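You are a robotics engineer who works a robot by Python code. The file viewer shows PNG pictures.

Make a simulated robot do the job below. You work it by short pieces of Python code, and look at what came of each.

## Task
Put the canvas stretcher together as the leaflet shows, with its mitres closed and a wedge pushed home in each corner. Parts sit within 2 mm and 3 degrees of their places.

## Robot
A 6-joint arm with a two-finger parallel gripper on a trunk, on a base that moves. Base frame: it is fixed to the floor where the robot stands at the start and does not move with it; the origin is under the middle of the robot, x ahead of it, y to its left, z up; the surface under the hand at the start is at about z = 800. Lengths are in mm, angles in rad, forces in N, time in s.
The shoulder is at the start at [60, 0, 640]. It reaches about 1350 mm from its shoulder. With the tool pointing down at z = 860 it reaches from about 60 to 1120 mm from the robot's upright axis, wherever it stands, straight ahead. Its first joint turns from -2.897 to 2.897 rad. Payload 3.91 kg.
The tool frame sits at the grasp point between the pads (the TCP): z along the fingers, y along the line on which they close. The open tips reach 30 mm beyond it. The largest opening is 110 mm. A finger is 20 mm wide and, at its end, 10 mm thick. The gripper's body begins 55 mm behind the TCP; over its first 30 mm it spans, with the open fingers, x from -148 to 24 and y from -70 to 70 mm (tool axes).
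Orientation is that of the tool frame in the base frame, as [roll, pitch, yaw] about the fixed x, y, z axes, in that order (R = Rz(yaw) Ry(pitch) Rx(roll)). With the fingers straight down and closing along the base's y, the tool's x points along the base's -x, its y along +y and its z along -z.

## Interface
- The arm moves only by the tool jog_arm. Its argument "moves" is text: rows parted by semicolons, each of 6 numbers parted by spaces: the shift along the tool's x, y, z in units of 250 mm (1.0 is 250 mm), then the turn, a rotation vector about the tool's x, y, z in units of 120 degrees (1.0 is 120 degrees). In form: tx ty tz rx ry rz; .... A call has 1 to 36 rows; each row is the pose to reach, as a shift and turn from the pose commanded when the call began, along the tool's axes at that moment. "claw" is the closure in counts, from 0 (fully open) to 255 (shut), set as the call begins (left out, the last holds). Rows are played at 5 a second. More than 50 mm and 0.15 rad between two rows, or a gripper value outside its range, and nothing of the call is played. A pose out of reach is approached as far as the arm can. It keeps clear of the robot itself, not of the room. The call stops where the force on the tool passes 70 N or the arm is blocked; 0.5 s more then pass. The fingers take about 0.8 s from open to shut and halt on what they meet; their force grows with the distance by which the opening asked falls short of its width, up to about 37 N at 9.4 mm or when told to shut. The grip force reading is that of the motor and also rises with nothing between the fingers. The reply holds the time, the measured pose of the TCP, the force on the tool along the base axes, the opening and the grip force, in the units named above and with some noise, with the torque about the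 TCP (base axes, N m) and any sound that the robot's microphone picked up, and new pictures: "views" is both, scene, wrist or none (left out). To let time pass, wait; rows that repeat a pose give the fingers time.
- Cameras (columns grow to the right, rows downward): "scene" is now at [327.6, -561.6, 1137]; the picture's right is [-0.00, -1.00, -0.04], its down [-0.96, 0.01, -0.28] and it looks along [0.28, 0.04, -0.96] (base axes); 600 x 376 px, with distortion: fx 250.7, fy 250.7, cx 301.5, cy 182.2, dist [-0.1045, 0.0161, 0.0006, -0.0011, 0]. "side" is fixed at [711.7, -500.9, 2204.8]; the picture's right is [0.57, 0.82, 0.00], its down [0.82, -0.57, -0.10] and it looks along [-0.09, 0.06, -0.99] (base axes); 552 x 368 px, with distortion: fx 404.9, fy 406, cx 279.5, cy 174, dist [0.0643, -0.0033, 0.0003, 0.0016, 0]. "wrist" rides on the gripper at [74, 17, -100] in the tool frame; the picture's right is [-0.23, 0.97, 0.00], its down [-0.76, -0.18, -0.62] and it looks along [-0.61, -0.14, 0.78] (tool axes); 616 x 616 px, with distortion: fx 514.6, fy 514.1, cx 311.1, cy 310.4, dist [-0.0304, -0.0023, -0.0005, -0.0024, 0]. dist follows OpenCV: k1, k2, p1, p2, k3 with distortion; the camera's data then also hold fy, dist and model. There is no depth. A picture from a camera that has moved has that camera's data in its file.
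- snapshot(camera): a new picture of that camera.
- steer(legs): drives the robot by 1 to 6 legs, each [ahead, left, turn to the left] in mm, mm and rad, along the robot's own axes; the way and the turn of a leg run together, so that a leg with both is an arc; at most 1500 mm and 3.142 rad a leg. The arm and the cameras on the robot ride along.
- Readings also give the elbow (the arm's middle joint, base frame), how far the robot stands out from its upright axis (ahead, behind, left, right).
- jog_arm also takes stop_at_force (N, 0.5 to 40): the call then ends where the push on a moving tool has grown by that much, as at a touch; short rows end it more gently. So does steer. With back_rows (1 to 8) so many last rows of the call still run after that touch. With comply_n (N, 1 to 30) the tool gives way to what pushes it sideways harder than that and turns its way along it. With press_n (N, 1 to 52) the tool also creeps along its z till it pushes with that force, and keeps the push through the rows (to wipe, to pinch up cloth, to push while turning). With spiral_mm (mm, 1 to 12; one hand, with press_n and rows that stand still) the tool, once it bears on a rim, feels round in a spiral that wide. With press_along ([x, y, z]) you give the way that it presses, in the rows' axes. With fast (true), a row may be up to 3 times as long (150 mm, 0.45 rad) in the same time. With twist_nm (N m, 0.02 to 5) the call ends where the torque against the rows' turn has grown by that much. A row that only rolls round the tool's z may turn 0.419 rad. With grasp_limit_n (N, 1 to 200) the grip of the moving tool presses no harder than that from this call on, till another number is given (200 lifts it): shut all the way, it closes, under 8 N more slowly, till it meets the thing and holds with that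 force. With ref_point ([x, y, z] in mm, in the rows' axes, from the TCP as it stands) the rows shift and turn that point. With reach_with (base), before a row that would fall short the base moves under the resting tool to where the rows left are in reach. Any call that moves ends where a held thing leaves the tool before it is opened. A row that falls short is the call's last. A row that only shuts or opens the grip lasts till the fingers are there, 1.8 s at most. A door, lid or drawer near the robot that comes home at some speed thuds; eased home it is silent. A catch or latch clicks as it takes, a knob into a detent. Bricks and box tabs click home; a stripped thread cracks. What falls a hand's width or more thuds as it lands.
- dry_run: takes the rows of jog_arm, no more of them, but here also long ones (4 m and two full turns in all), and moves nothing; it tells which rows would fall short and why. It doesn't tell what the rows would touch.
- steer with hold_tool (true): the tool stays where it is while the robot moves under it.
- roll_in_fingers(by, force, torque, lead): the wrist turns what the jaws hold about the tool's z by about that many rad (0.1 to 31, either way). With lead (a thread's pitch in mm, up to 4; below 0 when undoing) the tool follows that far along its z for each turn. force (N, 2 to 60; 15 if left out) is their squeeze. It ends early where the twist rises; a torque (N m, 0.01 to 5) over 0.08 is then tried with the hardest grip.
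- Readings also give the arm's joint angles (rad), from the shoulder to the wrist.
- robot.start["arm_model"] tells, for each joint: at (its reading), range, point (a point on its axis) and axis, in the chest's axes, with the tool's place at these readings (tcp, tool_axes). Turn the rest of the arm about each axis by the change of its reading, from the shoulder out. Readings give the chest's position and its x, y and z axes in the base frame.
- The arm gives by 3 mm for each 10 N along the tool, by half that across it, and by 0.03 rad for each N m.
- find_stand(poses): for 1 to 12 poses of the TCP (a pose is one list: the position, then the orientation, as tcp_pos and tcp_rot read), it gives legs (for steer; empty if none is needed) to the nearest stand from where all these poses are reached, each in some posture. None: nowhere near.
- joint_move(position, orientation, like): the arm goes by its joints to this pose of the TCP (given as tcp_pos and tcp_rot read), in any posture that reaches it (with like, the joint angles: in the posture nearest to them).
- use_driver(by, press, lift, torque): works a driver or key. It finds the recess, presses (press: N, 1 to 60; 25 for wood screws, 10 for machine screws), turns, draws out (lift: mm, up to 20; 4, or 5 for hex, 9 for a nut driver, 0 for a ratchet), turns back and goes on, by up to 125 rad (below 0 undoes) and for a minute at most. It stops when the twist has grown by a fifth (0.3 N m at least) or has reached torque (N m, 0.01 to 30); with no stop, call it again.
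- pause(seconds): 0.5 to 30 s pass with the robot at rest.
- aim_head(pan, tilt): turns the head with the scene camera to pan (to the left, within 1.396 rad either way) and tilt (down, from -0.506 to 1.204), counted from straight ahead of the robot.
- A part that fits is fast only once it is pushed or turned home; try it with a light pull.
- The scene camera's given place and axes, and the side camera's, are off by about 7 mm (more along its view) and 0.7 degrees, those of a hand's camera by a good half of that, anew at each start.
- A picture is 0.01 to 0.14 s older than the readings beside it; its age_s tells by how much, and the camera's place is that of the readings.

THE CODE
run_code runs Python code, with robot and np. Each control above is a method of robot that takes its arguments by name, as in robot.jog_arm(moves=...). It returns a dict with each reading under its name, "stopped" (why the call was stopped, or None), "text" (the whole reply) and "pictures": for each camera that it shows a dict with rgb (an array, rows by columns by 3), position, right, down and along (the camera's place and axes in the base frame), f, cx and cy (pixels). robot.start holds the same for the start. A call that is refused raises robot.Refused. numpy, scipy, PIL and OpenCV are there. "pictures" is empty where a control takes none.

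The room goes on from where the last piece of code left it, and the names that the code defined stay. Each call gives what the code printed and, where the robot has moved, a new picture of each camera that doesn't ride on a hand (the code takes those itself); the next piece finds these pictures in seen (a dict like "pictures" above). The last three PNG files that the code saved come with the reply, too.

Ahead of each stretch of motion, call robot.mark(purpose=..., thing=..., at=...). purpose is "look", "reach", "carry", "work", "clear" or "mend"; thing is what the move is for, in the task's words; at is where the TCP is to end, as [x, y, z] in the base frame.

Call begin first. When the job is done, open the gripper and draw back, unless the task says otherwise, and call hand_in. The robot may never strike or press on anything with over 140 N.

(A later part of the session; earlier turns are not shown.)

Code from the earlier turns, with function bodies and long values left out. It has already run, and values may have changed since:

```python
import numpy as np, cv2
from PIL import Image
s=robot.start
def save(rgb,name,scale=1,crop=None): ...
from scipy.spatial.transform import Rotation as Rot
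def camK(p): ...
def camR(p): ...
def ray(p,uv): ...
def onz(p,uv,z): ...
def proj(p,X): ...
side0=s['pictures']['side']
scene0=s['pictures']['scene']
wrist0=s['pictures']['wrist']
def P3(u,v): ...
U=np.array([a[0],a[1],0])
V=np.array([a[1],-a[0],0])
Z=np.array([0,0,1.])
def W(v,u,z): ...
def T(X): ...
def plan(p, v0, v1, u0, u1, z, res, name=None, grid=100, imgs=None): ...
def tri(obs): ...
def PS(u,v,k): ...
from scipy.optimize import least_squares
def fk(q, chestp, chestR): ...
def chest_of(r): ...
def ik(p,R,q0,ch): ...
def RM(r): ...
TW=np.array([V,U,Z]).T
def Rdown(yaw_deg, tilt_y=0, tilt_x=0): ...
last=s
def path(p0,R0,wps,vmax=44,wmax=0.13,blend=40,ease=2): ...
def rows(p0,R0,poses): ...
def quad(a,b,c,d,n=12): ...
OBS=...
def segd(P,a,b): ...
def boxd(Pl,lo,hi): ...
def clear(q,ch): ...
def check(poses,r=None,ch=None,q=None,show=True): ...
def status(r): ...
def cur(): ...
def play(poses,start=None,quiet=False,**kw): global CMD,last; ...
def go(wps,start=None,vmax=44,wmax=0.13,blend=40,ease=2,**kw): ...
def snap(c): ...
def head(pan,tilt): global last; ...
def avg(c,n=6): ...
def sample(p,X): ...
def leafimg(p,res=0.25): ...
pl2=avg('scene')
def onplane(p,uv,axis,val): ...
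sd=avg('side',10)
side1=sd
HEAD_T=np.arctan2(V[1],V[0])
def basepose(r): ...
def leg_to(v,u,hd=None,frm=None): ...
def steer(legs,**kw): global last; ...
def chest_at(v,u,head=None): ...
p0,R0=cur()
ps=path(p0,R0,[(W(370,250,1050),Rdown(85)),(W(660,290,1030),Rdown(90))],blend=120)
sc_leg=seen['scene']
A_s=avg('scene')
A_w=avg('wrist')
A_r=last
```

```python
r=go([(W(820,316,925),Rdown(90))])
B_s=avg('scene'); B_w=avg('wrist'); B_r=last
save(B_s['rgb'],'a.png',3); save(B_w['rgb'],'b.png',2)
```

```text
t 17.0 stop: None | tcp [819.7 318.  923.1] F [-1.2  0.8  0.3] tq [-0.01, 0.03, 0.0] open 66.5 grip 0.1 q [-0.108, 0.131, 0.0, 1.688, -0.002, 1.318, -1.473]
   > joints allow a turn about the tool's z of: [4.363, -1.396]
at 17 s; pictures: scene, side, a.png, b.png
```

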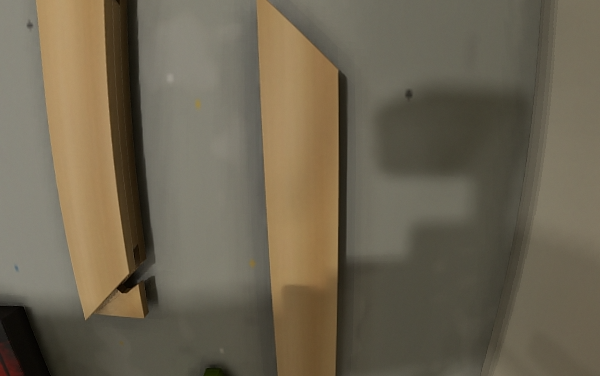

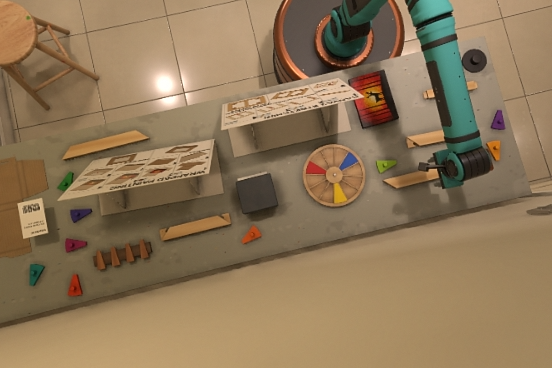

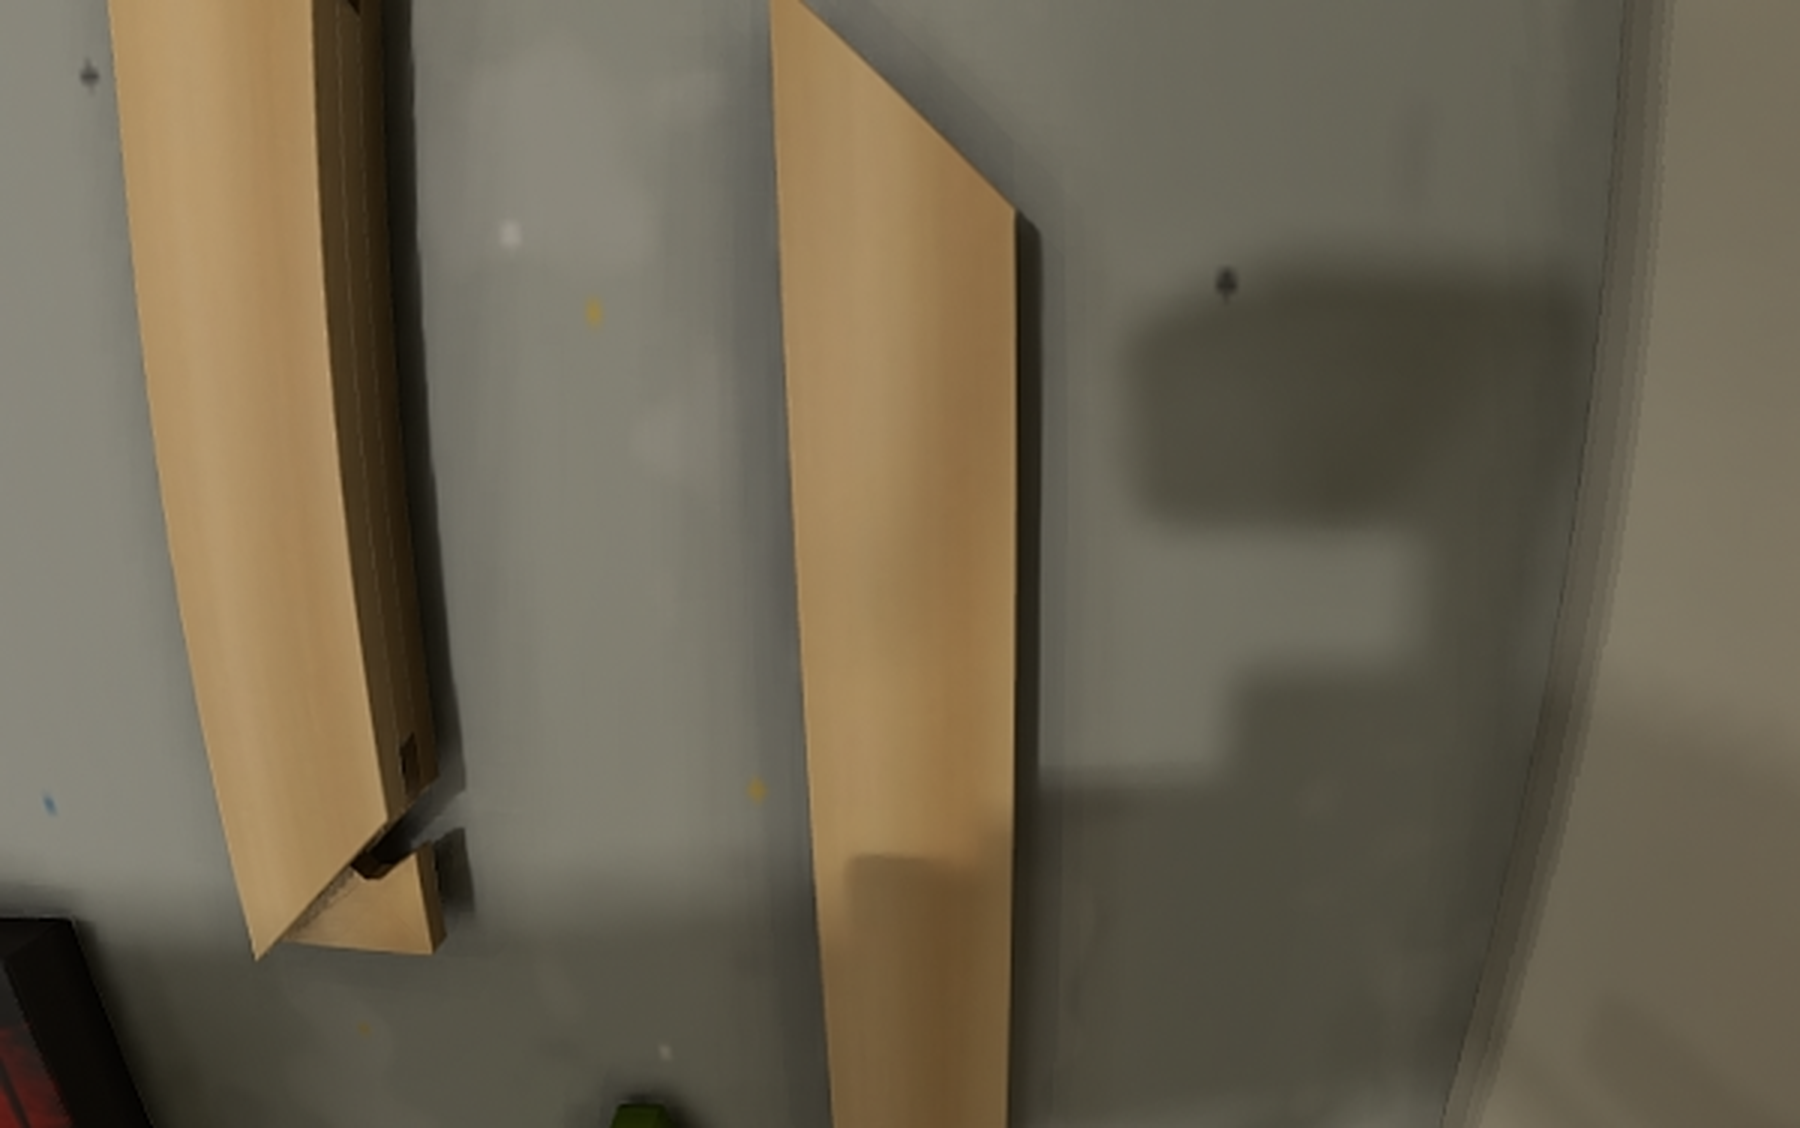

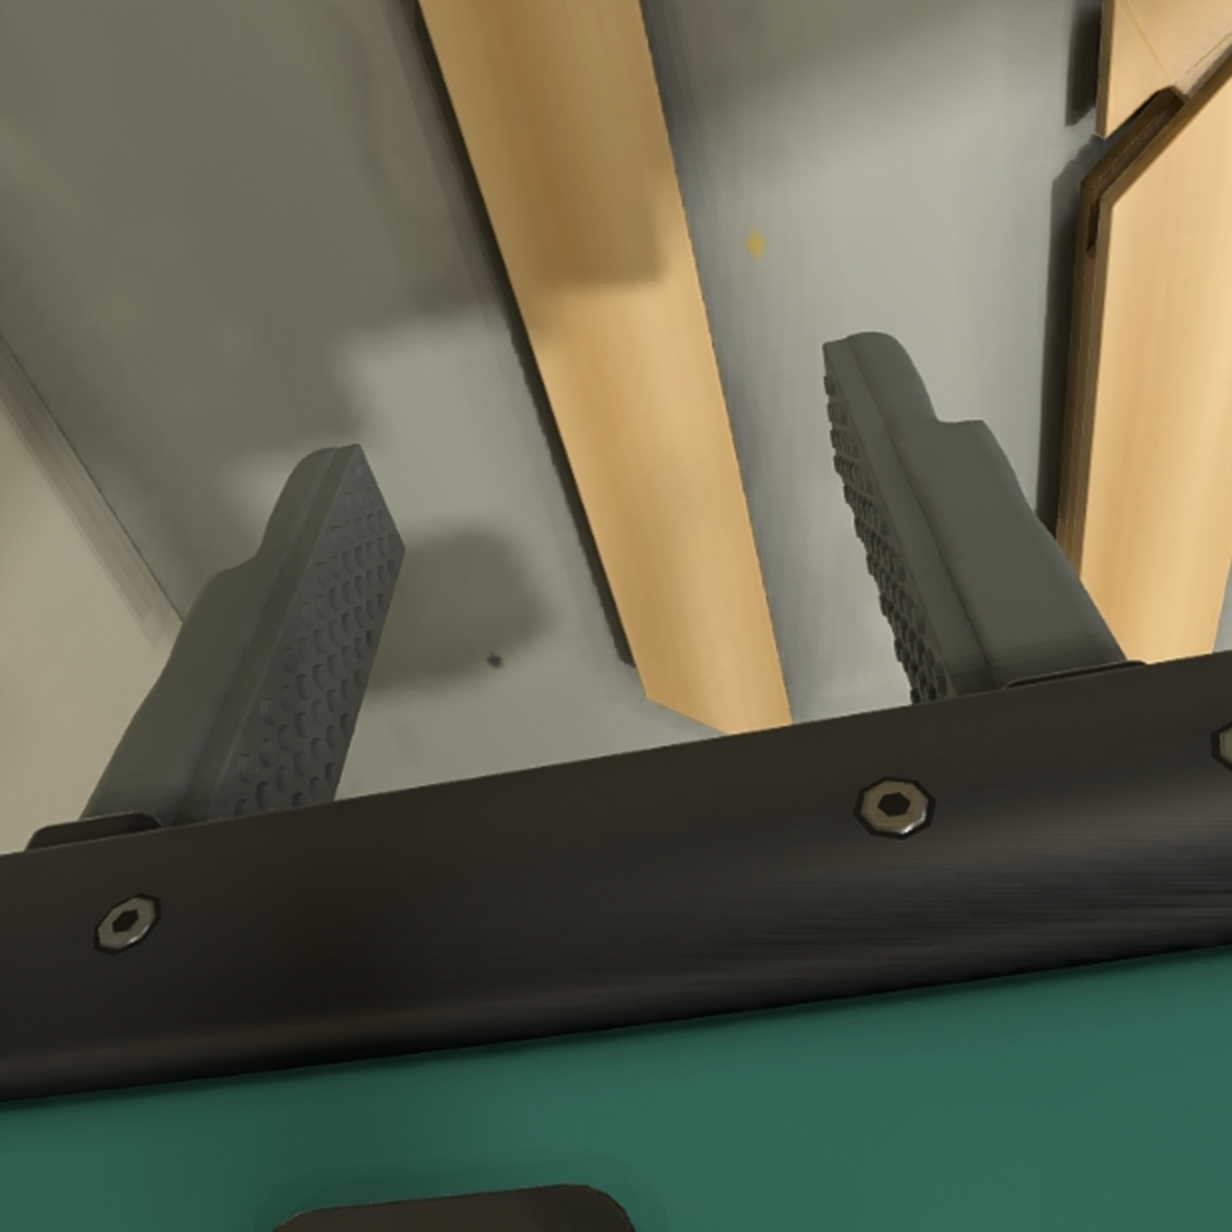

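```python
ps_=[robot.snapshot(camera='wrist') for _ in range(6)]
print(ps_[0].keys())
for x in ps_:
    p=x['pictures']['wrist']; print(p['position'],np.round(p['along'],4).tolist(),p['age_s'])
print(B_w['position'],B_r['tcp_pos'],B_r['tcp_rot'],B_r['chest position'],B_r['chest axes'])
print(A_w['position'],A_r['tcp_pos'],A_r['tcp_rot'],A_r['chest position'],A_r['chest axes'])
for w,r in ((A_w,A_r),(B_w,B_r),(wrist0,s)):
    print(RM(r).T@(w['position']-np.array(r['tcp_pos'])), np.round(camR(w)@RM(r),4).tolist())
for w,r in ((A_s,A_r),(B_s,B_r)):
    print(RM(r).T@(w['position']-np.array(r['tcp_pos'])), np.round(camR(w)@RM(r),4).tolist(), r['head pan, tilt'])
```

```text
dict_keys(['stopped', 'text', 'taken', 'pictures'])
[ 836.8  -70.3 1023.9] [0.3548, 0.5116, -0.7825] 0.029
[ 836.8  -70.3 1023.9] [0.3548, 0.5116, -0.7825] 0.029
[ 836.8  -70.3 1023.9] [0.3548, 0.5116, -0.7825] 0.029
[ 836.8  -70.3 1023.9] [0.3548, 0.5116, -0.7825] 0.029
[ 836.8  -70.3 1023.9] [0.3548, 0.5116, -0.7825] 0.029
[ 836.8  -70.3 1023.9] [0.3548, 0.5116, -0.7825] 0.029
[ 836.8  -70.3 1023.9] [879.2, -7.2, 923.1] [-3.14, -0.002, -1.944] [235.9, 174.0, 639.8] [[0.9273, -0.3742, -0.0036], [0.3742, 0.9273, -0.0003], [0.0035, -0.0011, 1.0]]
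[ 680.2  -37.1 1130.1] [723.4, 25.0, 1030.3] [-3.139, -0.003, -1.953] [235.6, 174.5, 640.2] [[0.9273, -0.3742, -0.0025], [0.3742, 0.9273, -0.0001], [0.0024, -0.0008, 1.0]]
[ 74.   16.7 -99.6] [[-0.2266, 0.974, 0.0011], [-0.7612, -0.1764, -0.6241], [-0.6077, -0.1423, 0.7813]]
[  74.4   16.3 -100.7] [[-0.2282, 0.9736, 0.0003], [-0.7609, -0.1781, -0.6239], [-0.6074, -0.1426, 0.7815]]
[ 72.1  17.1 -98.5] [[-0.2281, 0.9736, 0.0015], [-0.761, -0.1773, -0.624], [-0.6073, -0.1435, 0.7814]]
[-89.5   0.3 -29.2] [[-0.0005, -1.0, -0.0002], [0.9807, -0.0005, -0.1957], [0.1957, -0.0003, 0.9807]] [0.0, 0.199]
[-89.5   1.  -30. ] [[-0.0, -1.0, -0.0008], [0.9804, 0.0001, -0.197], [0.197, -0.0008, 0.9804]] [0.0, 0.199]
at 17 s; pictures: none, as the robot has not moved
```

```python
def spot(p,uv,r=5):
    im=p['rgb'].astype(float); u,v=uv
    for _ in range(3):
        x0,y0=int(round(u)),int(round(v))
        if x0-r<0 or y0-r<0 or x0+r>=im.shape[1] or y0+r>=im.shape[0]: return [u,v]
        w=im[y0-r:y0+r+1,x0-r:x0+r+1]
        bg=np.median(np.r_[w[0],w[-1],w[:,0],w[:,-1]],0)
        d=np.linalg.norm(w-bg,axis=2); d=np.maximum(d-0.4*d.max(),0)
        yy,xx=np.mgrid[-r:r+1,-r:r+1]; u=x0+(d*xx).sum()/d.sum(); v=y0+(d*yy).sum()/d.sum()
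    return [u,v]
VIEWS={'As':(A_s,'scene',A_r),'Aw':(A_w,'wrist',A_r),'Bs':(B_s,'scene',B_r),'Bw':(B_w,'wrist',B_r)}
K_={'s':3,'w':2}
spots={'d1':{'As':(880,95),'Aw':(732,595),'Bs':(89,75)},
'w1':{'As':(1152,212),'Aw':(501,566),'Bs':(510,234)},
'y1':{'As':(1197,261),'Aw':(452,544),'Bs':(594,313)},
'd2':{'As':(1524,258),'Aw':(181,609),'Bs':(1227,283),'Bw':(494,659)},
'y2':{'As':(1257,553),'Aw':(281,326),'Bs':(757,791),'Bw':(756,244)},
'b1':{'As':(750,589),'Aw':(795,168),'Bs':(49,803)},
'b2':{'As':(615,463),'Aw':(944,273)},
'b3':{'As':(429,516),'Aw':(1162,173)},
'd3':{'As':(371,314),'Aw':(1185,367)},
'r1':{'As':(418,136),'Aw':(1114,511)},
'w2':{'As':(319,15),'Aw':(1190,579)},
'w3':{'As':(1170,744),'Aw':(262,80),'Bs':(665,1051)},
'y3':{'As':(960,746),'Aw':(514,17),'Bs':(365,1029)},
'r2':{'As':(1733,52)},'w4':{'As':(1526,849)},'w5':{'As':(1362,1029)},'r3':{'As':(273,150)}}
OBSV=[]
for k,d in spots.items():
    for vw,uv in d.items(): OBSV.append((k,vw,spot(VIEWS[vw][0],PS(*uv,K_[vw[1]]),6 if vw[0]=='B' else 4),0.3))
corners={'L2oL':{'As':(1340,85),'Aw':(402,685)},'L2iL':{'As':(1451,215),'Bs':(1016,211),'Bw':(647,698)},'L2oR':{'As':(1280,949)},'L2iR':{'As':(1387,857)},
'S2oR':{'As':(949,671),'Aw':(565,148),'Bs':(256,962)},'S2iR':{'As':(1070,562),'Aw':(476,302),'Bs':(386,821),'Bw':(1113,207)},'S2oL':{'Aw':(694,731)},'S2iL':{'As':(1096,16),'Aw':(591,682)},
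'CfR':{'As':(485,345),'Aw':(1059,383)},'CbR':{'As':(571,346),'Aw':(976,394)}}
for k,d in corners.items():
    for vw,uv in d.items(): OBSV.append((k,vw,PS(*uv,K_[vw[1]]),0.6))
free3={'S2tR':{'As':(1060,667),'Aw':(443,178),'Bs':(431,954)},'S2tR2':{'As':(1064,592),'Aw':(466,260),'Bs':(417,851),'Bw':(1106,136)}}
for k,d in free3.items():
    for vw,uv in d.items(): OBSV.append((k,vw,PS(*uv,K_[vw[1]]),0.6))
WR=np.mean([camR(A_w)@RM(A_r),camR(B_w)@RM(B_r),camR(wrist0)@RM(s)],0)
wtool=dict(A_w); wtool.update(position=np.array([74,17,-100.]),right=WR[0],down=WR[1],along=WR[2])
print(proj(wtool,[[10,-33.25,30],[-10,-33.25,30],[10,33.25,30]])*2+0.5)
save(B_w['rgb'],'a.png',8,(130,200,230,300)); save(B_w['rgb'],'b.png',8,(390,150,490,250))
```

```text
[[384.1 457.7]
 [431.5 568. ]
 [848.8 359.7]]
at 17 s; pictures: a.png, b.png
```

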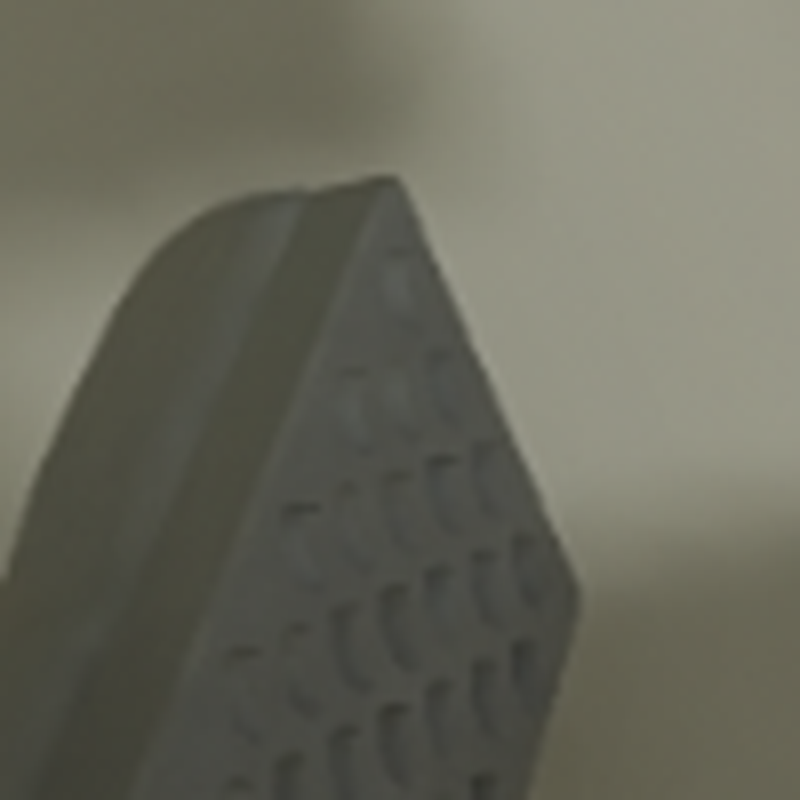

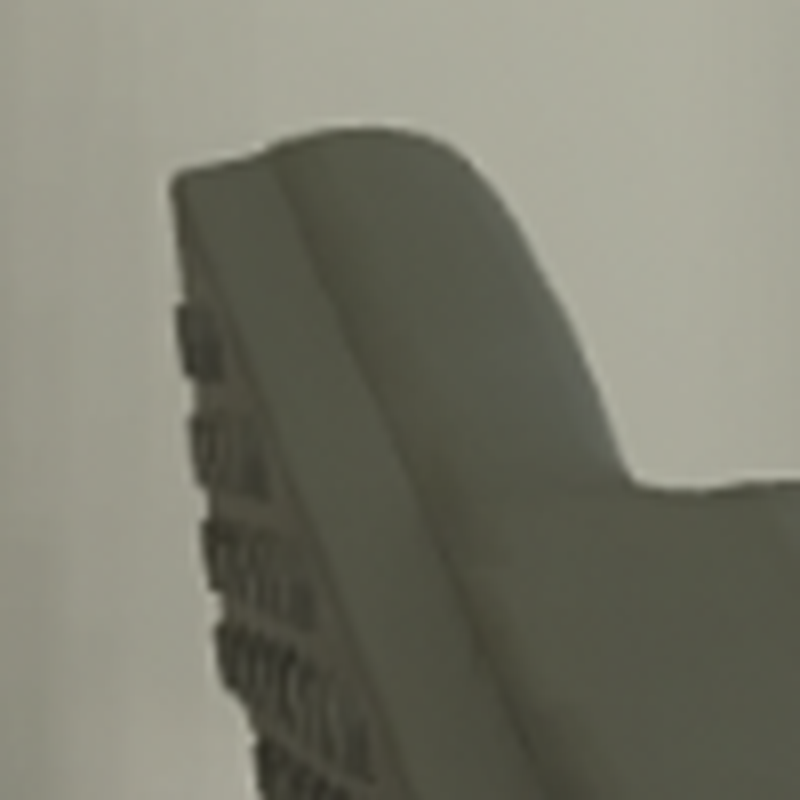

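```python
def adj(p,d):
    q=dict(p); R=camR(p)   # d: translation in camera axes (mm), rotation vector in camera axes (mrad)
    q['position']=np.array(p['position'],float)+R.T@np.array(d[:3])
    R2=(R.T@Rot.from_rotvec(np.array(d[3:6])/1000).as_matrix()).T
    q['right'],q['down'],q['along']=R2; return q
def fproj(p,X):
    R=np.array([p['right'],p['down'],p['along']]); Xc=(np.array(X,float).reshape(-1,3)-p['position'])@R.T
    x=Xc[:,0]/Xc[:,2]; y=Xc[:,1]/Xc[:,2]; r2=x*x+y*y
    k1,k2,p1,p2,k3=p['dist']; f=1+k1*r2+k2*r2*r2+k3*r2**3
    return np.c_[p['f']*(x*f+2*p1*x*y+p2*(r2+2*x*x))+p['cx'],p['fy']*(y*f+p1*(r2+2*y*y)+2*p2*x*y)+p['cy']]
FING=[([10,-33.6,30],[130+(397+.5)/8-.5,200+(172+.5)/8-.5]),([-10,-33.6,30],[130+(584+.5)/8-.5,200+(598+.5)/8-.5]),([10,33.6,30],[390+(172+.5)/8-.5,150+(175+.5)/8-.5])]
KIND={k:'spot' for k in spots}; KIND.update({k:'top' for k in corners}); KIND.update({k:'free' for k in free3})
CAL={'scene':np.zeros(6),'wrist':np.zeros(6)}
def bundle(show=True,z0prior=(800,3)):
    global CAL,LM,Z0,TH,VD
    names=sorted({o[0] for o in OBSV}); vws=list(VIEWS)
    X0=[]
    for n in names:
        o=[x for x in OBSV if x[0]==n][0]
        X0.append(onz(adj(VIEWS[o[1]][0],CAL[VIEWS[o[1]][1]]),o[2],{'spot':800,'top':820,'free':813}[KIND[n]])[0])
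    x0=np.r_[CAL['scene'],CAL['wrist'],800,20,np.zeros(6*len(vws)),np.ravel(X0)]
    nv=len(vws); idx={n:i for i,n in enumerate(names)}
    byv={v:[o for o in OBSV if o[1]==v] for v in vws}
    def f(x,rep=False):
        c={'scene':x[:6],'wrist':x[6:12]}; z0,th=x[12:14]; vd=x[14:14+6*nv].reshape(nv,6); X=x[14+6*nv:].reshape(-1,3)
        res=[x[:3]/np.array([5,5,8]),x[3:6]/10,x[6:9]/np.array([3,3,5]),x[9:12]/6,[(z0-z0prior[0])/z0prior[1]],(vd/np.array([.6,.6,.6,1.2,1.2,1.2])).ravel()]
        for i,v in enumerate(vws):
            if not byv[v]: continue
            p=adj(VIEWS[v][0],c[VIEWS[v][1]]+vd[i])
            e=fproj(p,X[[idx[o[0]] for o in byv[v]]])-np.array([o[2] for o in byv[v]])
            if rep: print(v,'rms %.2f'%np.sqrt((e**2).mean()),vd[i],[(o[0],np.round(ee,1).tolist()) for o,ee in zip(byv[v],e) if np.abs(ee).max()>0.9])
            res.append((e/np.array([o[3] for o in byv[v]])[:,None]).ravel())
        res.append([(X[idx[n],2]-(z0 if KIND[n]=='spot' else z0+th))/0.02 for n in names if KIND[n]!='free'])
        e=fproj(adj(wtool,c['wrist']),[g[0] for g in FING])-np.array([g[1] for g in FING])
        if rep: print('fingers',e.ravel())
        res.append(e.ravel()/1.5)
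        for g in EXTRA: res.append(g(c))
        return np.concatenate([np.ravel(r) for r in res])
    sol=least_squares(f,x0,loss='soft_l1',f_scale=2,x_scale='jac'); x=sol.x
    if show: f(x,True)
    CAL={'scene':x[:6],'wrist':x[6:12]}; Z0,TH=x[12:14]; VD=dict(zip(vws,x[14:14+6*nv].reshape(nv,6))); LM=dict(zip(names,x[14+6*nv:].reshape(-1,3)))
    sd=np.sqrt(np.diag(np.linalg.pinv(sol.jac.T@sol.jac)))[:14]
    print('scene',CAL['scene'],sd[:6],'\nwrist',CAL['wrist'],sd[6:12],'\nZ0 %.1f TH %.1f'%(Z0,TH),sd[12:])
EXTRA=[]
bundle()
for k in LM:
    if KIND[k]!='spot': print(k,T(LM[k]))
def cv_(v): return adj(VIEWS[v][0],CAL[VIEWS[v][1]]+VD[v])
plan(cv_('Bs'),900,1020,250,520,Z0,0.25,'a.png',grid=10);
save(B_s['rgb'],'b.png',8,(480,100,580,200))
```

```text
As rms 0.41 [ 0.   0.1  0.1 -0.4 -0.1  0.4] [('y3', [1.2, 1.6]), ('S2oR', [-1.2, 1.2])]
Aw rms 0.34 [-0.2  0.1 -0.1  0.6 -0.8  1.3] [('S2oR', [-0.8, 1.0])]
Bs rms 0.25 [-0.  -0.1  0.   0.3  0.1 -0.4] []
Bw rms 0.40 [ 0.2  0.  -0.  -0.4  0.8 -1.2] []
fingers [ 0.1 -0.6  0.9  1.3 -0.7 -0.4]
scene [ 0.3 -2.5 10.8 -3.5  5.   4.4] [0.8 1.1 1.1 1.7 1.8 3.2] 
wrist [ 3.2  3.2 -1.8  2.8  3.4  0.1] [0.5 0.5 1.1 2.4 2.8 2.8] 
Z0 797.6 TH 17.7 [1.4 0.3]
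CbR [562.9 395.6 815.3]
CfR [535.4 397.4 815.3]
L2iL [837.1 437.4 815.3]
L2iR [844.2 212.6 815.3]
L2oL [798.  474.4 815.3]
L2oR [807.1 174.4 815.3]
S2iL [721.7 490.6 815.3]
S2iR [717.4 327.1 815.3]
S2oL [685.4 528.8 815.3]
S2oR [677.9 289.3 815.3]
S2tR [716.2 289.8 809.3]
S2tR2 [717.2 315.3 808.6]
at 17 s; pictures: a.png, b.png
```

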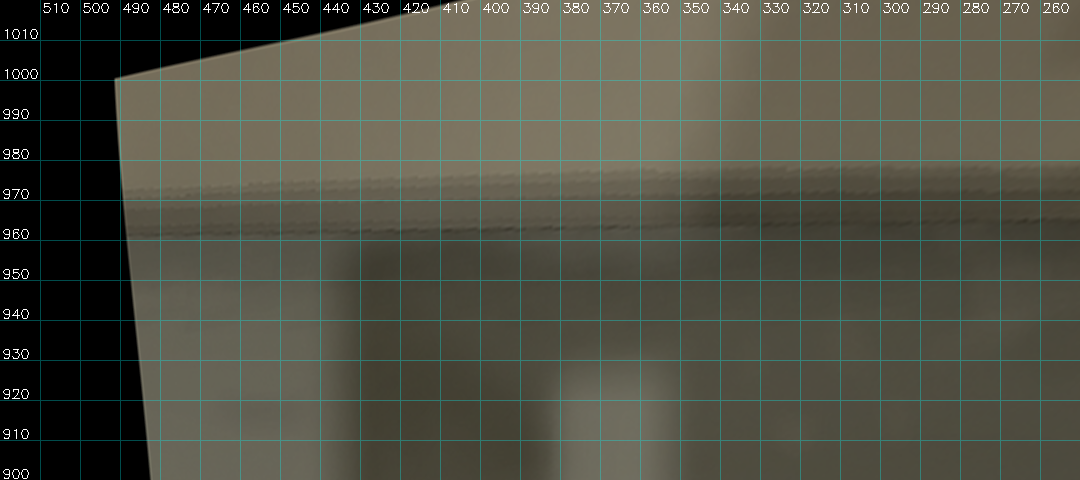

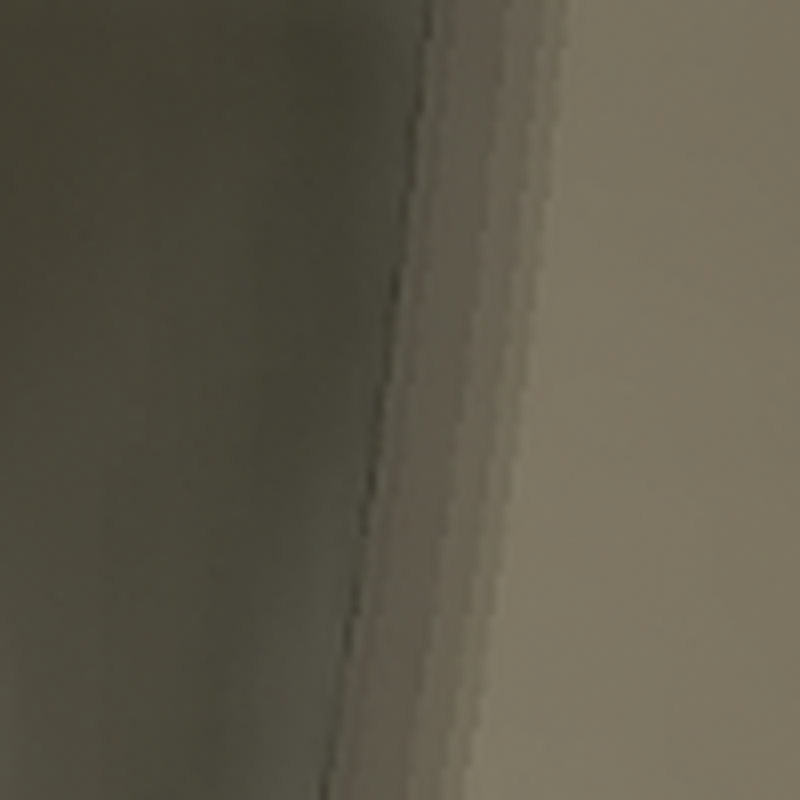

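```python
pl2c=adj(pl2,CAL['scene'])
print(T(onplane(pl2c,[PS(1383,205,3),PS(980,210,3),PS(1400,0,3),PS(1075,95,3)],V,975)))
save(side1['rgb'],'a.png',8,(470,150,552,230))
save(pl2['rgb'],'b.png',8,(290,0,500,100))
print(T(onz(side1,[(540,180),(540,186),(540,192)],0)))
```

```text
[[ 975.   460.2 1192.6]
 [ 975.   710.2  778.3]
 [ 975.   710.5 1284.9]
 [ 975.   828.1  929.2]]
[[ 965.8 1191.9    0. ]
 [ 996.4 1182.6    0. ]
 [1027.  1173.3    0. ]]
at 17 s; pictures: a.png, b.png
```

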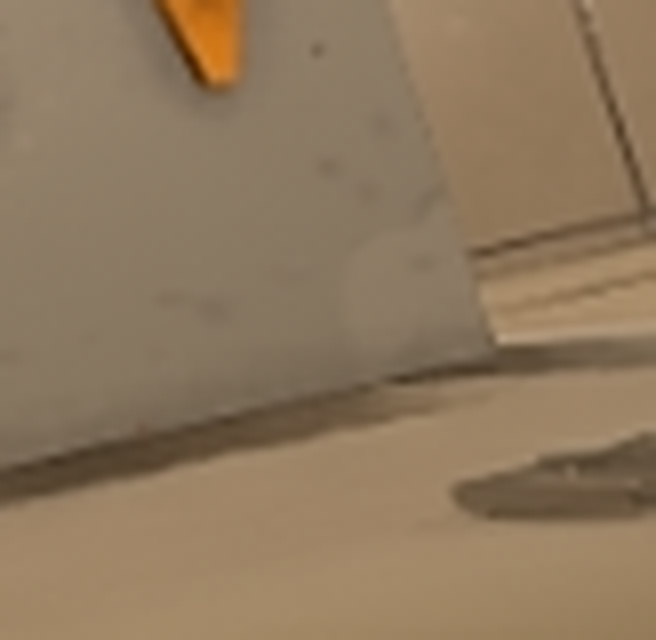

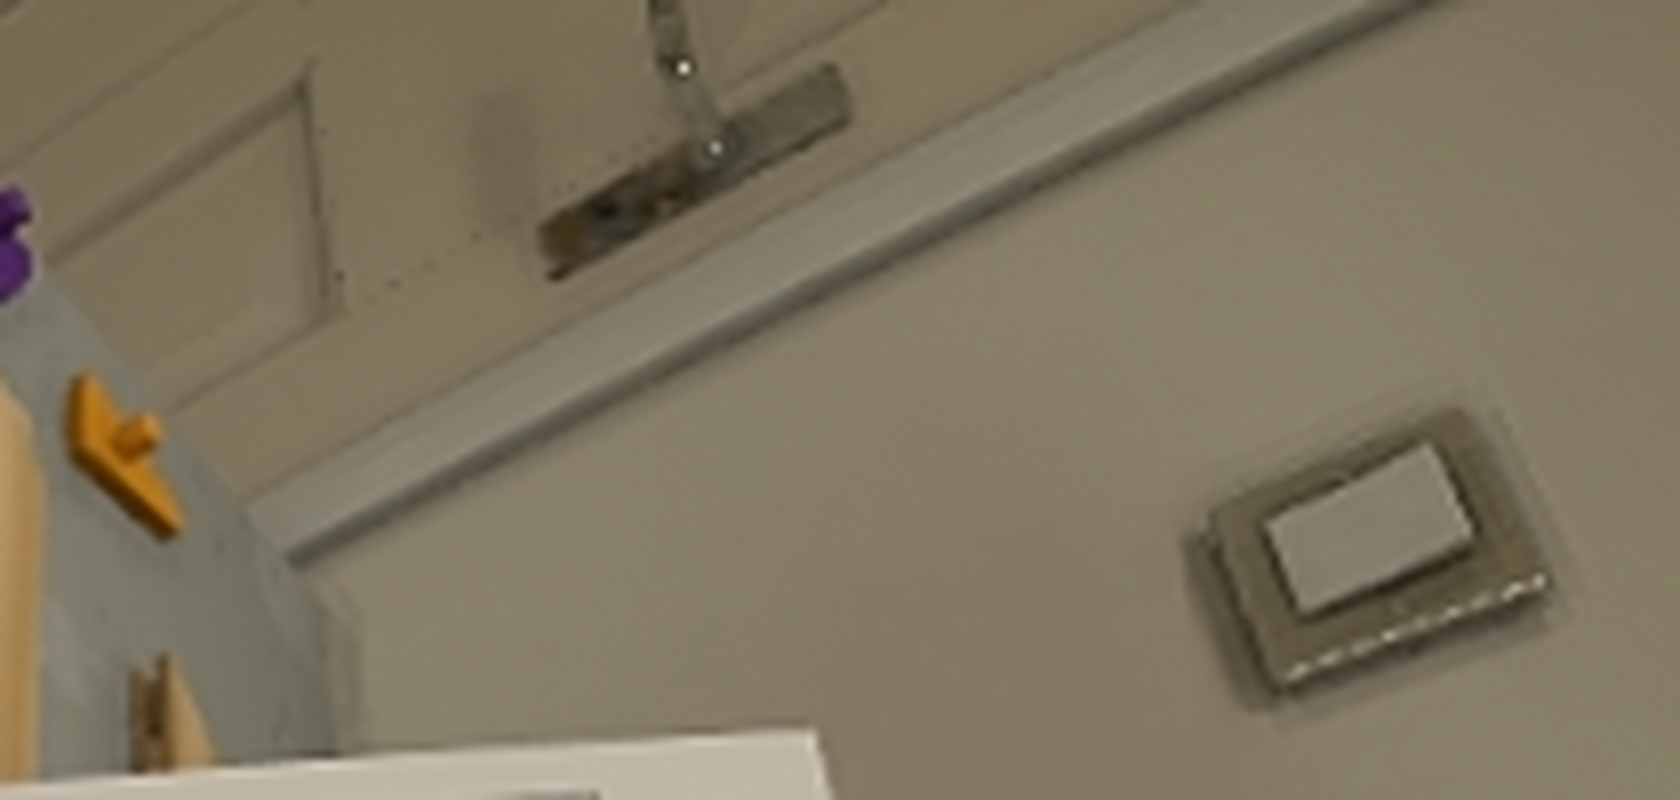

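```python
# side camera correction from known points (picked on the rectified plan at z=818, 0.5 mm/px, v1=1020,u1=680)
def plan2px(p,c,r,v1,u1,res,z): return proj(p,W(v1-r*res,u1-c*res,z))[0]
sp=[(LM['L2oL'],(425,447)),(LM['L2iL'],(503,366)),(LM['L2oR'],(1028,431)),(LM['L2iR'],(950,357)),(LM['S2oL'],(317,671)),(LM['S2oR'],(798,687)),(LM['CfR'],(577,971)),(LM['d2'],(532,280))]
SP=[(X,plan2px(side1,c,r_,1020,680,0.5,818)) for X,(c,r_) in sp]
SP+=[(LM['d3'],plan2px(side1,563,1061,1020,680,0.5,818)),(LM['d1'],plan2px(side1,439,720,1020,680,0.5,818))]
X,e=tri([(adj(scene0,CAL['scene']),PS(1107,826,2.5)),(adj(wrist0,CAL['wrist']),PS(197,246,1.5))]); print('long1 tip',T(X),e)
Xt=onz(adj(wrist0,CAL['wrist']),PS(197,246,1.5),Z0+18)[0]; print(T(Xt),T(onz(adj(scene0,CAL['scene']),PS(1107,826,2.5),Z0+18)[0]))
SP.append((Xt,PS(447,414,3)))
Xf=onz(adj(scene0,CAL['scene']),PS(689,407,2.5),Z0+3)[0]; print(T(Xf),T(onz(adj(wrist0,CAL['wrist']),PS(632,477,1.5),Z0+3)[0])); SP.append((Xf,PS(703,471,3)))
def f(d): return np.r_[(fproj(adj(side1,d),[a for a,b in SP])-np.array([b for a,b in SP])).ravel()/0.5,d[:3]/np.array([5,5,8]),d[3:]/10]
sol=least_squares(f,np.zeros(6)); CAL['side']=sol.x; print(sol.x,sol.fun[:-6]*0.5)
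sidec=adj(side1,CAL['side'])
for nm,a,b in (('sw bottom right',(290+1290/8,690/8),(470+452/8,150+492/8)),):
    X,e=tri([(pl2c,a),(sidec,b)]); print(nm,T(X),e)
for z in (1130,1150,1170): print(z,T(onz(sidec,[(470+452/8,150+492/8),(470+480/8,150+519/8),(470+640/8,150+519/8)],z)))
print('floor line',T(onz(sidec,[(470+480/8,150+256/8),(470+640/8,150+214/8),(470+500/8,150+280/8),(470+500/8,150+313/8)],0)))
print('table back edge',T(onz(sidec,[(470+0/8,150+468/8),(470+380/8,150+383/8),(470+495/8,150+350/8)],Z0)))
print(T(sidec['position']))
```

```text
long1 tip [ 489.5 -575.4  810.3] [1.7 2.5]
[ 488.1 -575.6  815.6] [ 489.3 -570.5  815.6]
[ 614.9 -306.5  800.6] [ 615.1 -305.1  800.6]
[ 2.6 -0.5  3.4 -2.5  3.3 -5.8] [-0.1  0.3  0.3 -0.3  0.4 -0.   0.1  0.2  0.1  0.1  0.5 -0.2  0.1 -0.1 -0.3 -0.3 -0.2  0.  -0.6  0.2  0.2 -0.1 -0.4  0.2]
sw bottom right [ 972.6  411.7 1154.9] [0.4 0.5]
1130 [[ 975.   427.4 1130. ]
 [ 985.1  433.3 1130. ]
 [ 995.5  481.3 1130. ]]
1150 [[ 972.6  415.7 1150. ]
 [ 982.5  421.5 1150. ]
 [ 992.7  468.6 1150. ]]
1170 [[ 970.2  404.  1170. ]
 [ 979.9  409.7 1170. ]
 [ 989.9  455.9 1170. ]]
floor line [[ 964.5 1150.6    0. ]
 [ 959.8 1257.7    0. ]
 [ 982.7 1158.5    0. ]
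 [1003.8 1152.3    0. ]]
table back edge [[965.6 443.8 797.6]
 [964.6 606.4 797.6]
 [961.3 656.  797.6]]
[ 846.1 -200.  2201.5]
at 17 s; pictures: none, as the robot has not moved
```

```python
from scipy.ndimage import map_coordinates, gaussian_filter
def rot2(a): a=np.radians(a); return np.array([[np.cos(a),-np.sin(a)],[np.sin(a),np.cos(a)]])
# part outlines: local (a,b): a along the part, b toward its inner side; pose = (v,u,yaw of +a from +v toward +u), sgn = handedness
LONG=np.array([[-150,-19],[150,-19],[112,19],[-112,19.]])
SHORT=np.array([[-120,-19],[120,-19],[82,19],[-82,19.]])
CROSS=np.array([[-82,-14],[82,-14],[82,14],[-82,14.]])
def place(poly,pose,z):
    q=poly@rot2(pose[2]).T+np.array(pose[:2]); return q[:,:1]*V+q[:,1:]*U+Z*z
def feat(rgb):
    x=rgb.astype(float); return gaussian_filter((x[...,0]-x[...,2])*1.0+0.5*x[...,0],0.6)
def edgepts(p,P3d,edges=None,step=4,rng=4,trim=3,F=None,mask=None,ming=3,sign=1):
    F=feat(p['rgb']) if F is None else F; out=[]; c=P3d.mean(0); H,Wd=F.shape
    for i in (edges if edges is not None else range(len(P3d))):
        a,b=P3d[i],P3d[(i+1)%len(P3d)]; L=np.linalg.norm(b-a); d=(b-a)/L
        for t in np.arange(trim,L-trim+1e-6,step):
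            X=a+d*t
            if (X-p['position'])@p['along']<15: continue
            Xc=(X-p['position']); 
            if np.arccos(Xc@p['along']/np.linalg.norm(Xc))>1.05: continue
            uv=fproj(p,[X,X+d*0.5,X+(c-X)/np.linalg.norm(c-X)*0.5]); tt=uv[1]-uv[0]; tt/=np.linalg.norm(tt); n=np.array([-tt[1],tt[0]])
            if n@(uv[2]-uv[0])>0: n=-n
            if not(rng+2<uv[0,0]<Wd-rng-3 and rng+2<uv[0,1]<H-rng-3): continue
            if mask is not None and not mask(uv[0]): continue
            ss=np.arange(-rng-1,rng+1.01,0.25)
            pr=np.mean([map_coordinates(F,[uv[0,1]+ss*n[1]+k*tt[1],uv[0,0]+ss*n[0]+k*tt[0]],order=1) for k in (-2,-1,0,1,2)],0)
            g=-sign*(pr[4:]-pr[:-4]); sm=ss[2:-2]; j=np.argmax(g)
            if g[j]<ming or j<2 or j>len(g)-3: continue
            lo=j;hi=j
            while lo>0 and g[lo-1]>0.5*g[j]: lo-=1
            while hi<len(g)-1 and g[hi+1]>0.5*g[j]: hi+=1
            w=g[lo:hi+1]-0.5*g[j]; s0=(w*sm[lo:hi+1]).sum()/w.sum()
            out.append((i,t/L,uv[0]+n*s0,n))
    return out
def fitpart(views,poly,pose,z,rngs=(6,3,2),fitz=False,show=None,quiet=False):
    pose=np.array(pose,float)
    for rng in rngs:
        P=place(poly,pose,z); E=[edgepts(p,P,ed,rng=rng,mask=mk) for p,ed,mk in views]
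        def f(x):
            P=place(poly,x[:3],x[3] if fitz else z); r=[]
            for (p,ed,mk),e in zip(views,E):
                if not e: continue
                X=np.array([P[i]*(1-t)+P[(i+1)%len(P)]*t for i,t,_,_ in e])
                r.append(((fproj(p,X)-np.array([k[2] for k in e]))*np.array([k[3] for k in e])).sum(1))
            r.append((x[:3]-pose)*1e-2); r.append([(x[3]-z)*1e-2])
            return np.concatenate(r)
        sol=least_squares(f,np.r_[pose,z],loss='cauchy',f_scale=0.4); pose=sol.x[:3]
        if fitz: z=sol.x[3]
    if not quiet: print('pose',np.round(pose,2).tolist(),'z %.1f'%z,'n',[np.bincount([k[0] for k in e],minlength=len(poly)).tolist() for e in E],'med res %.2f'%np.median(np.abs(sol.fun)))
    return (pose,z) if fitz else pose
def overlay(p,polys,name,k=3,crop=None):
    im=np.array(Image.fromarray(p['rgb']).resize((p['rgb'].shape[1]*k,p['rgb'].shape[0]*k),Image.BICUBIC))
    for P in polys:
        for i in range(len(P)):
            X=np.linspace(P[i],P[(i+1)%len(P)],max(2,int(np.linalg.norm(P[i]-P[(i+1)%len(P)])/2)))
            Xc=X-p['position']; X=X[(Xc@p['along'])/np.linalg.norm(Xc,axis=1)>0.5]
            if len(X)==0: continue
            for u_,v_ in (fproj(p,X)+0.5)*k-0.5:
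                if abs(u_)<1e4 and abs(v_)<1e4: cv2.circle(im,(int(round(u_)),int(round(v_))),1,(0,255,255),-1)
    im=Image.fromarray(im)
    if crop: im=im.crop([c*k for c in crop])
    im.save(name)
As,Aw,Bs,Bw=[cv_(v) for v in ('As','Aw','Bs','Bw')]
ZT=Z0+18
L2=fitpart([(As,None,None),(Bs,None,None)],LONG,(821.5,325,-88.3),ZT)
S2=fitpart([(As,None,None),(Aw,None,None),(Bs,None,None)],SHORT,(700.5,409,-91.8),ZT)
CR=fitpart([(As,None,None)],CROSS,(551,478.5,-93),ZT)
for nm,poly,ps0 in (('L2',LONG,(821.5,325,-88.3)),('S2',SHORT,(700.5,409,-91.8)),('CR',CROSS,(551,478.5,-93)),('L1',LONG,(470,-726,91.5)),('S1',SHORT,(818,-488,90))):
    print(nm,'side',end=' '); globals()[nm+'side']=fitpart([(sidec,None,None)],poly,ps0,ZT,rngs=(3,2,2))
print('green',T(onz(As,[PS(1140,796,3),PS(1168,796,3),PS(1089,945,3),PS(1205,941,3)],Z0+8)))
print('orange',T(onz(sidec,[plan2px(side1,c,r_,1020,680,0.5,818) for c,r_ in ((286,519),(256,390),(228,388),(190,515))],Z0+8)))
print('edge As',T(onz(As,[PS(1746,5,3),PS(1700,440,3),PS(1650,720,3),PS(1537,1120,3)],Z0)))
print('edge Bs',T(onz(Bs,[PS(1622,5,3),PS(1590,420,3),PS(1540,740,3),PS(1443,1120,3)],Z0)))
print('front edge As',T(onz(As,[PS(90,5,3),PS(128,290,3),PS(200,690,3),PS(330,1120,3)],Z0)))
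print('side edges',T(onz(sidec,[P3(0,440),P3(1455,113),P3(1595,578),P3(0,970)],Z0)))
overlay(As,[place(LONG,L2,ZT),place(SHORT,S2,ZT),place(CROSS,CR,ZT)],'a.png')
```

```text
pose [821.04, 324.97, -88.42] z 815.6 n [[72, 12, 55, 12], [53, 0, 45, 11]] med res 0.08
pose [700.77, 409.45, -91.49] z 815.6 n [[49, 12, 40, 0], [59, 12, 40, 11], [46, 12, 36, 0]] med res 0.19
pose [551.22, 479.15, -91.33] z 815.6 n [[24, 6, 24, 0]] med res 0.16
L2 side pose [821.69, 325.42, -88.68] z 815.6 n [[74, 12, 55, 12]] med res 0.05
S2 side pose [701.61, 410.74, -91.56] z 815.6 n [[59, 12, 40, 12]] med res 0.06
CR side pose [551.87, 481.29, -91.43] z 815.6 n [[40, 6, 40, 6]] med res 0.05
L1 side pose [474.26, -726.79, 92.05] z 815.6 n [[74, 12, 55, 12]] med res 0.04
S1 side pose [820.12, -483.46, 90.98] z 815.6 n [[59, 9, 40, 10]] med res 0.06
green [[749.7 237.2 805.6]
 [760.1 236.9 805.6]
 [735.  172.8 805.6]
 [781.2 172.  805.6]]
orange [[760.1 549.7 805.6]
 [825.1 565.3 805.6]
 [826.  579.5 805.6]
 [761.9 598.2 805.6]]
edge As [[960.9 519.7 797.6]
 [966.8 367.6 797.6]
 [969.2 254.  797.6]
 [969.4  43.2 797.6]]
edge Bs [[960.9 487.5 797.6]
 [963.4 405.7 797.6]
 [965.2 333.4 797.6]
 [966.1 220.  797.6]]
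front edge As [[390.8 519.  797.6]
 [390.9 424.3 797.6]
 [391.1 274.6 797.6]
 [396.7  59.8 797.6]]
side edges [[  406.2 -1074.2   797.6]
 [  395.2   648.7   797.6]
 [  956.3   655.6   797.6]
 [  981.3 -1157.1   797.6]]
at 17 s; pictures: a.png
```

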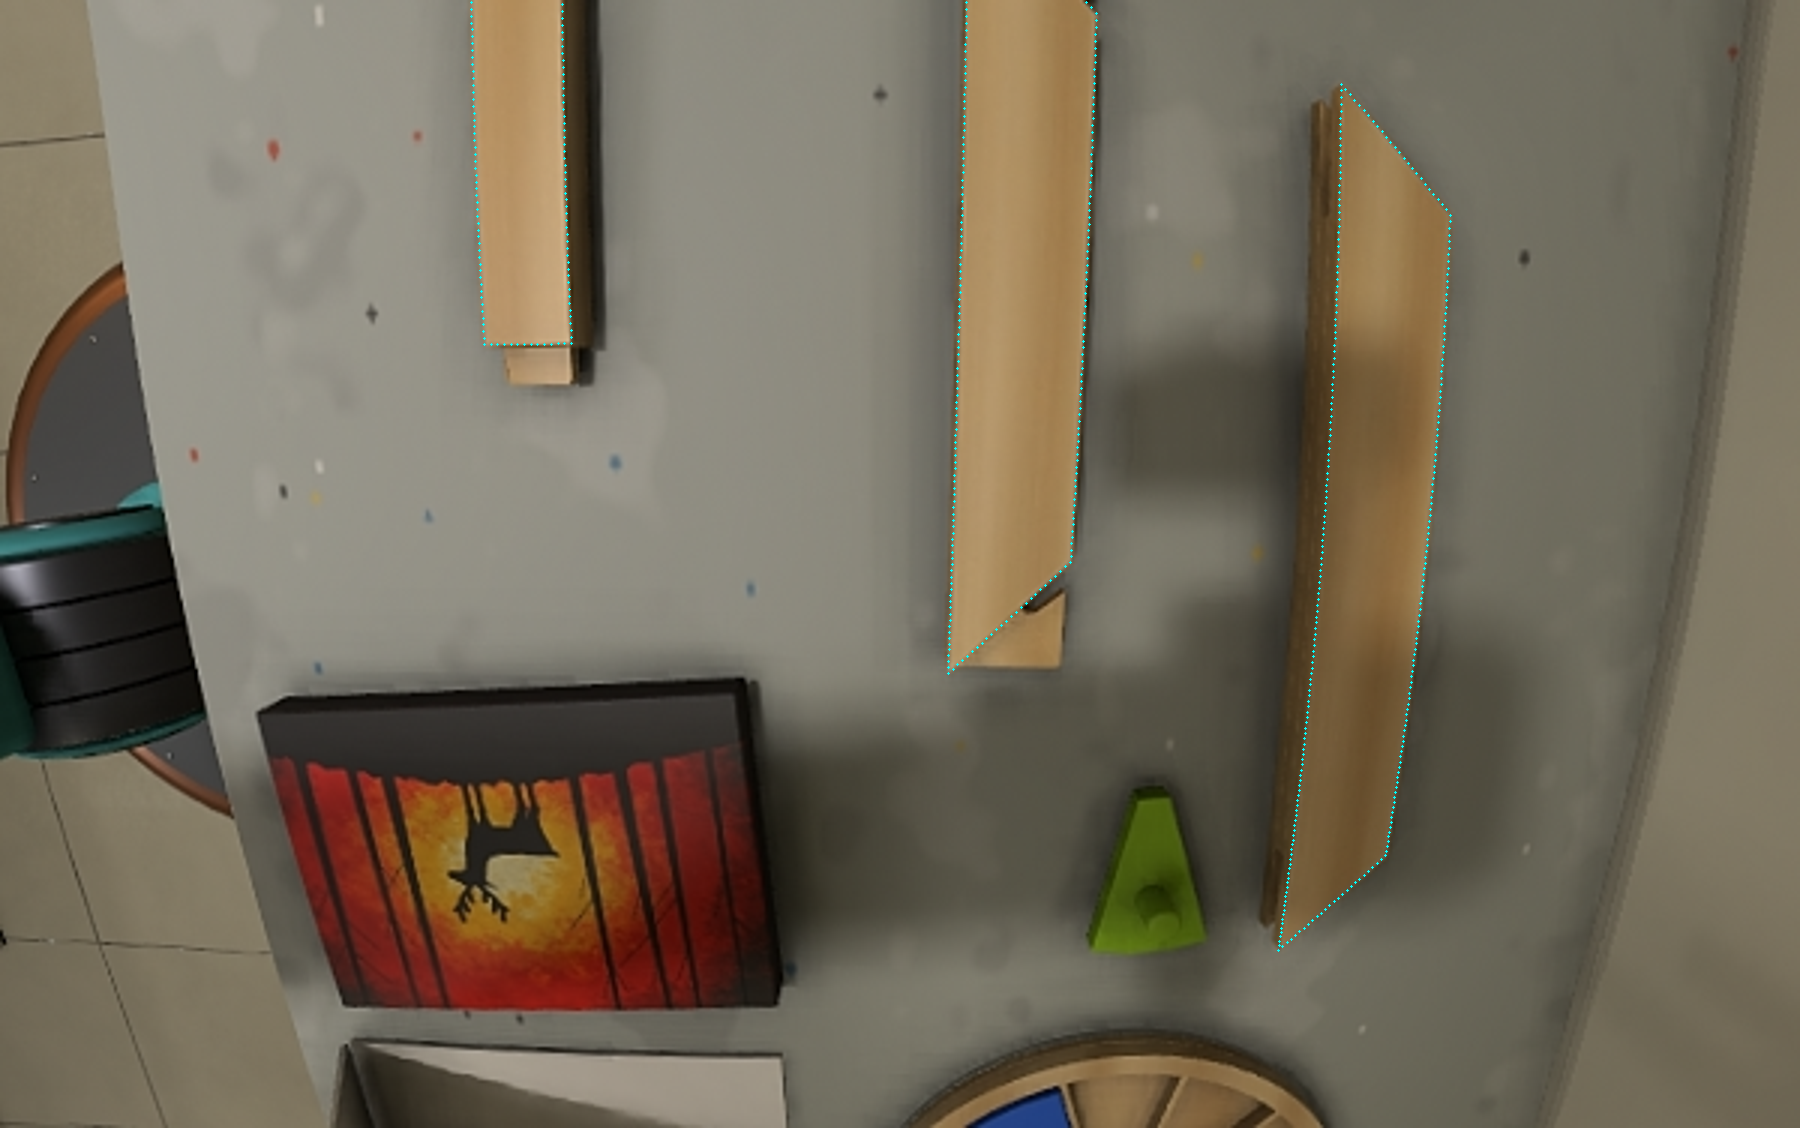

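```python
def resid(r=None):
    r=r or last; return T(np.array(r['tcp_pos'])-CMD[0]), T(Rot.from_matrix(RM(r)@CMD[1].T).as_rotvec())*1000
def rebase(k):
    global CMD
    e=Rot.from_matrix(RM(last)@CMD[1].T).as_rotvec()
    CMD=(CMD[0]+k*(np.array(last['tcp_pos'])-CMD[0]),Rot.from_rotvec(k*e).as_matrix()@CMD[1])
def mv(wps,k=0.3,chk=True,vmax=44,wmax=0.135,blend=40,ease=2,hold=0,minc=5,**kw):
    st=CMD; ps=path(st[0],st[1],wps,vmax,wmax,blend,ease); ps=ps+[ps[-1]]*hold
    if chk: check(ps)
    r=play(ps,start=st,**kw); a,b=resid(); print('   off by',a,b)
    rebase(1.0 if r['stopped'] else k); return r
def grip(claw,n=1,**kw):
    r=play([CMD]*n,start=CMD,claw=claw,**kw); return r
def claw_for(w): return int(round(255*(1-w/110.)))
print(resid()); rebase(0.5)
OBS['wall']=quad((1004,-1200,800),(979,645,800),(979,645,1500),(1004,-1200,1500),15)
def clear(q,ch):
    p,R,J=fk(q,*ch); out={}
    fa=J[4]-J[3]; fa/=np.linalg.norm(fa)
    for k,O in OBS.items():
        Ow=O@TW.T; Pl=(Ow-p)@R
        d={'upper':segd(Ow,J[1],J[2])-58,'fore':segd(Ow,J[4]-fa*548,J[4])-44,'wrist':segd(Ow,J[4],p-R[:,2]*85)-58,
           'body':boxd(Pl,(-24,-70,-110),(24,70,-55)),'head':boxd(Pl,(-130,-32,-150),(-30,32,-25)),'cam':boxd(Pl,(30,0,-130),(97,36,-85)),'fing':boxd(Pl,(-10,-45,-55),(10,45,30))}
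        m=min(d,key=d.get); out[k]=(round(d[m]),m)
    return out
g=W(L2[0],L2[1],831.5)
robot.mark(purpose='reach',thing='first long bar',at=g.tolist())
r=mv([(g,Rdown(L2[2]+180))],vmax=30)
C_s=snap('scene'); C_w=snap('wrist'); C_r=last
save(C_s['rgb'],'a.png',2); save(C_w['rgb'],'b.png',1.5)
def cc(p,c): return adj(p,CAL[c])
fitpart([(cc(C_s,'scene'),None,None)],LONG,L2,ZT,fitz=True)
```

```text
(array([-0.3,  2. , -1.9]), array([-2. , -1.6,  5. ]))
n 6 ikerr 0.0 dq 0.04 q [-0.12, 0.18, 0.0, 1.81, 0.0, 1.15, -1.49] {'leaf1': (158, 'fore', 5), 'leaf2': (597, 'cam', 0), 'box': (423, 'cam', 4), 'edge': (135, 'upper', 4), 'wall': (92, 'body', 3)} elbow [ 305.   268.  1215.3]
t 18.7 stop: None | tcp [819.2 324.7 833.7] F [ 0.5 -0.  -0.3] tq [-0.01, -0.0, -0.01] open 66.5 grip 0.0 q [-0.119, 0.171, 0.0, 1.806, 0.005, 1.161, -1.489]
   > joints allow a turn about the tool's z of: [4.363, -1.396]
   off by [-1.9 -0.2  2.2] [5.  1.7 3.5]
pose [820.9, 335.42, -88.5] z 815.8 n [[15, 0, 15, 0]] med res 0.05
at 19 s; pictures: scene, side, a.png, b.png
```

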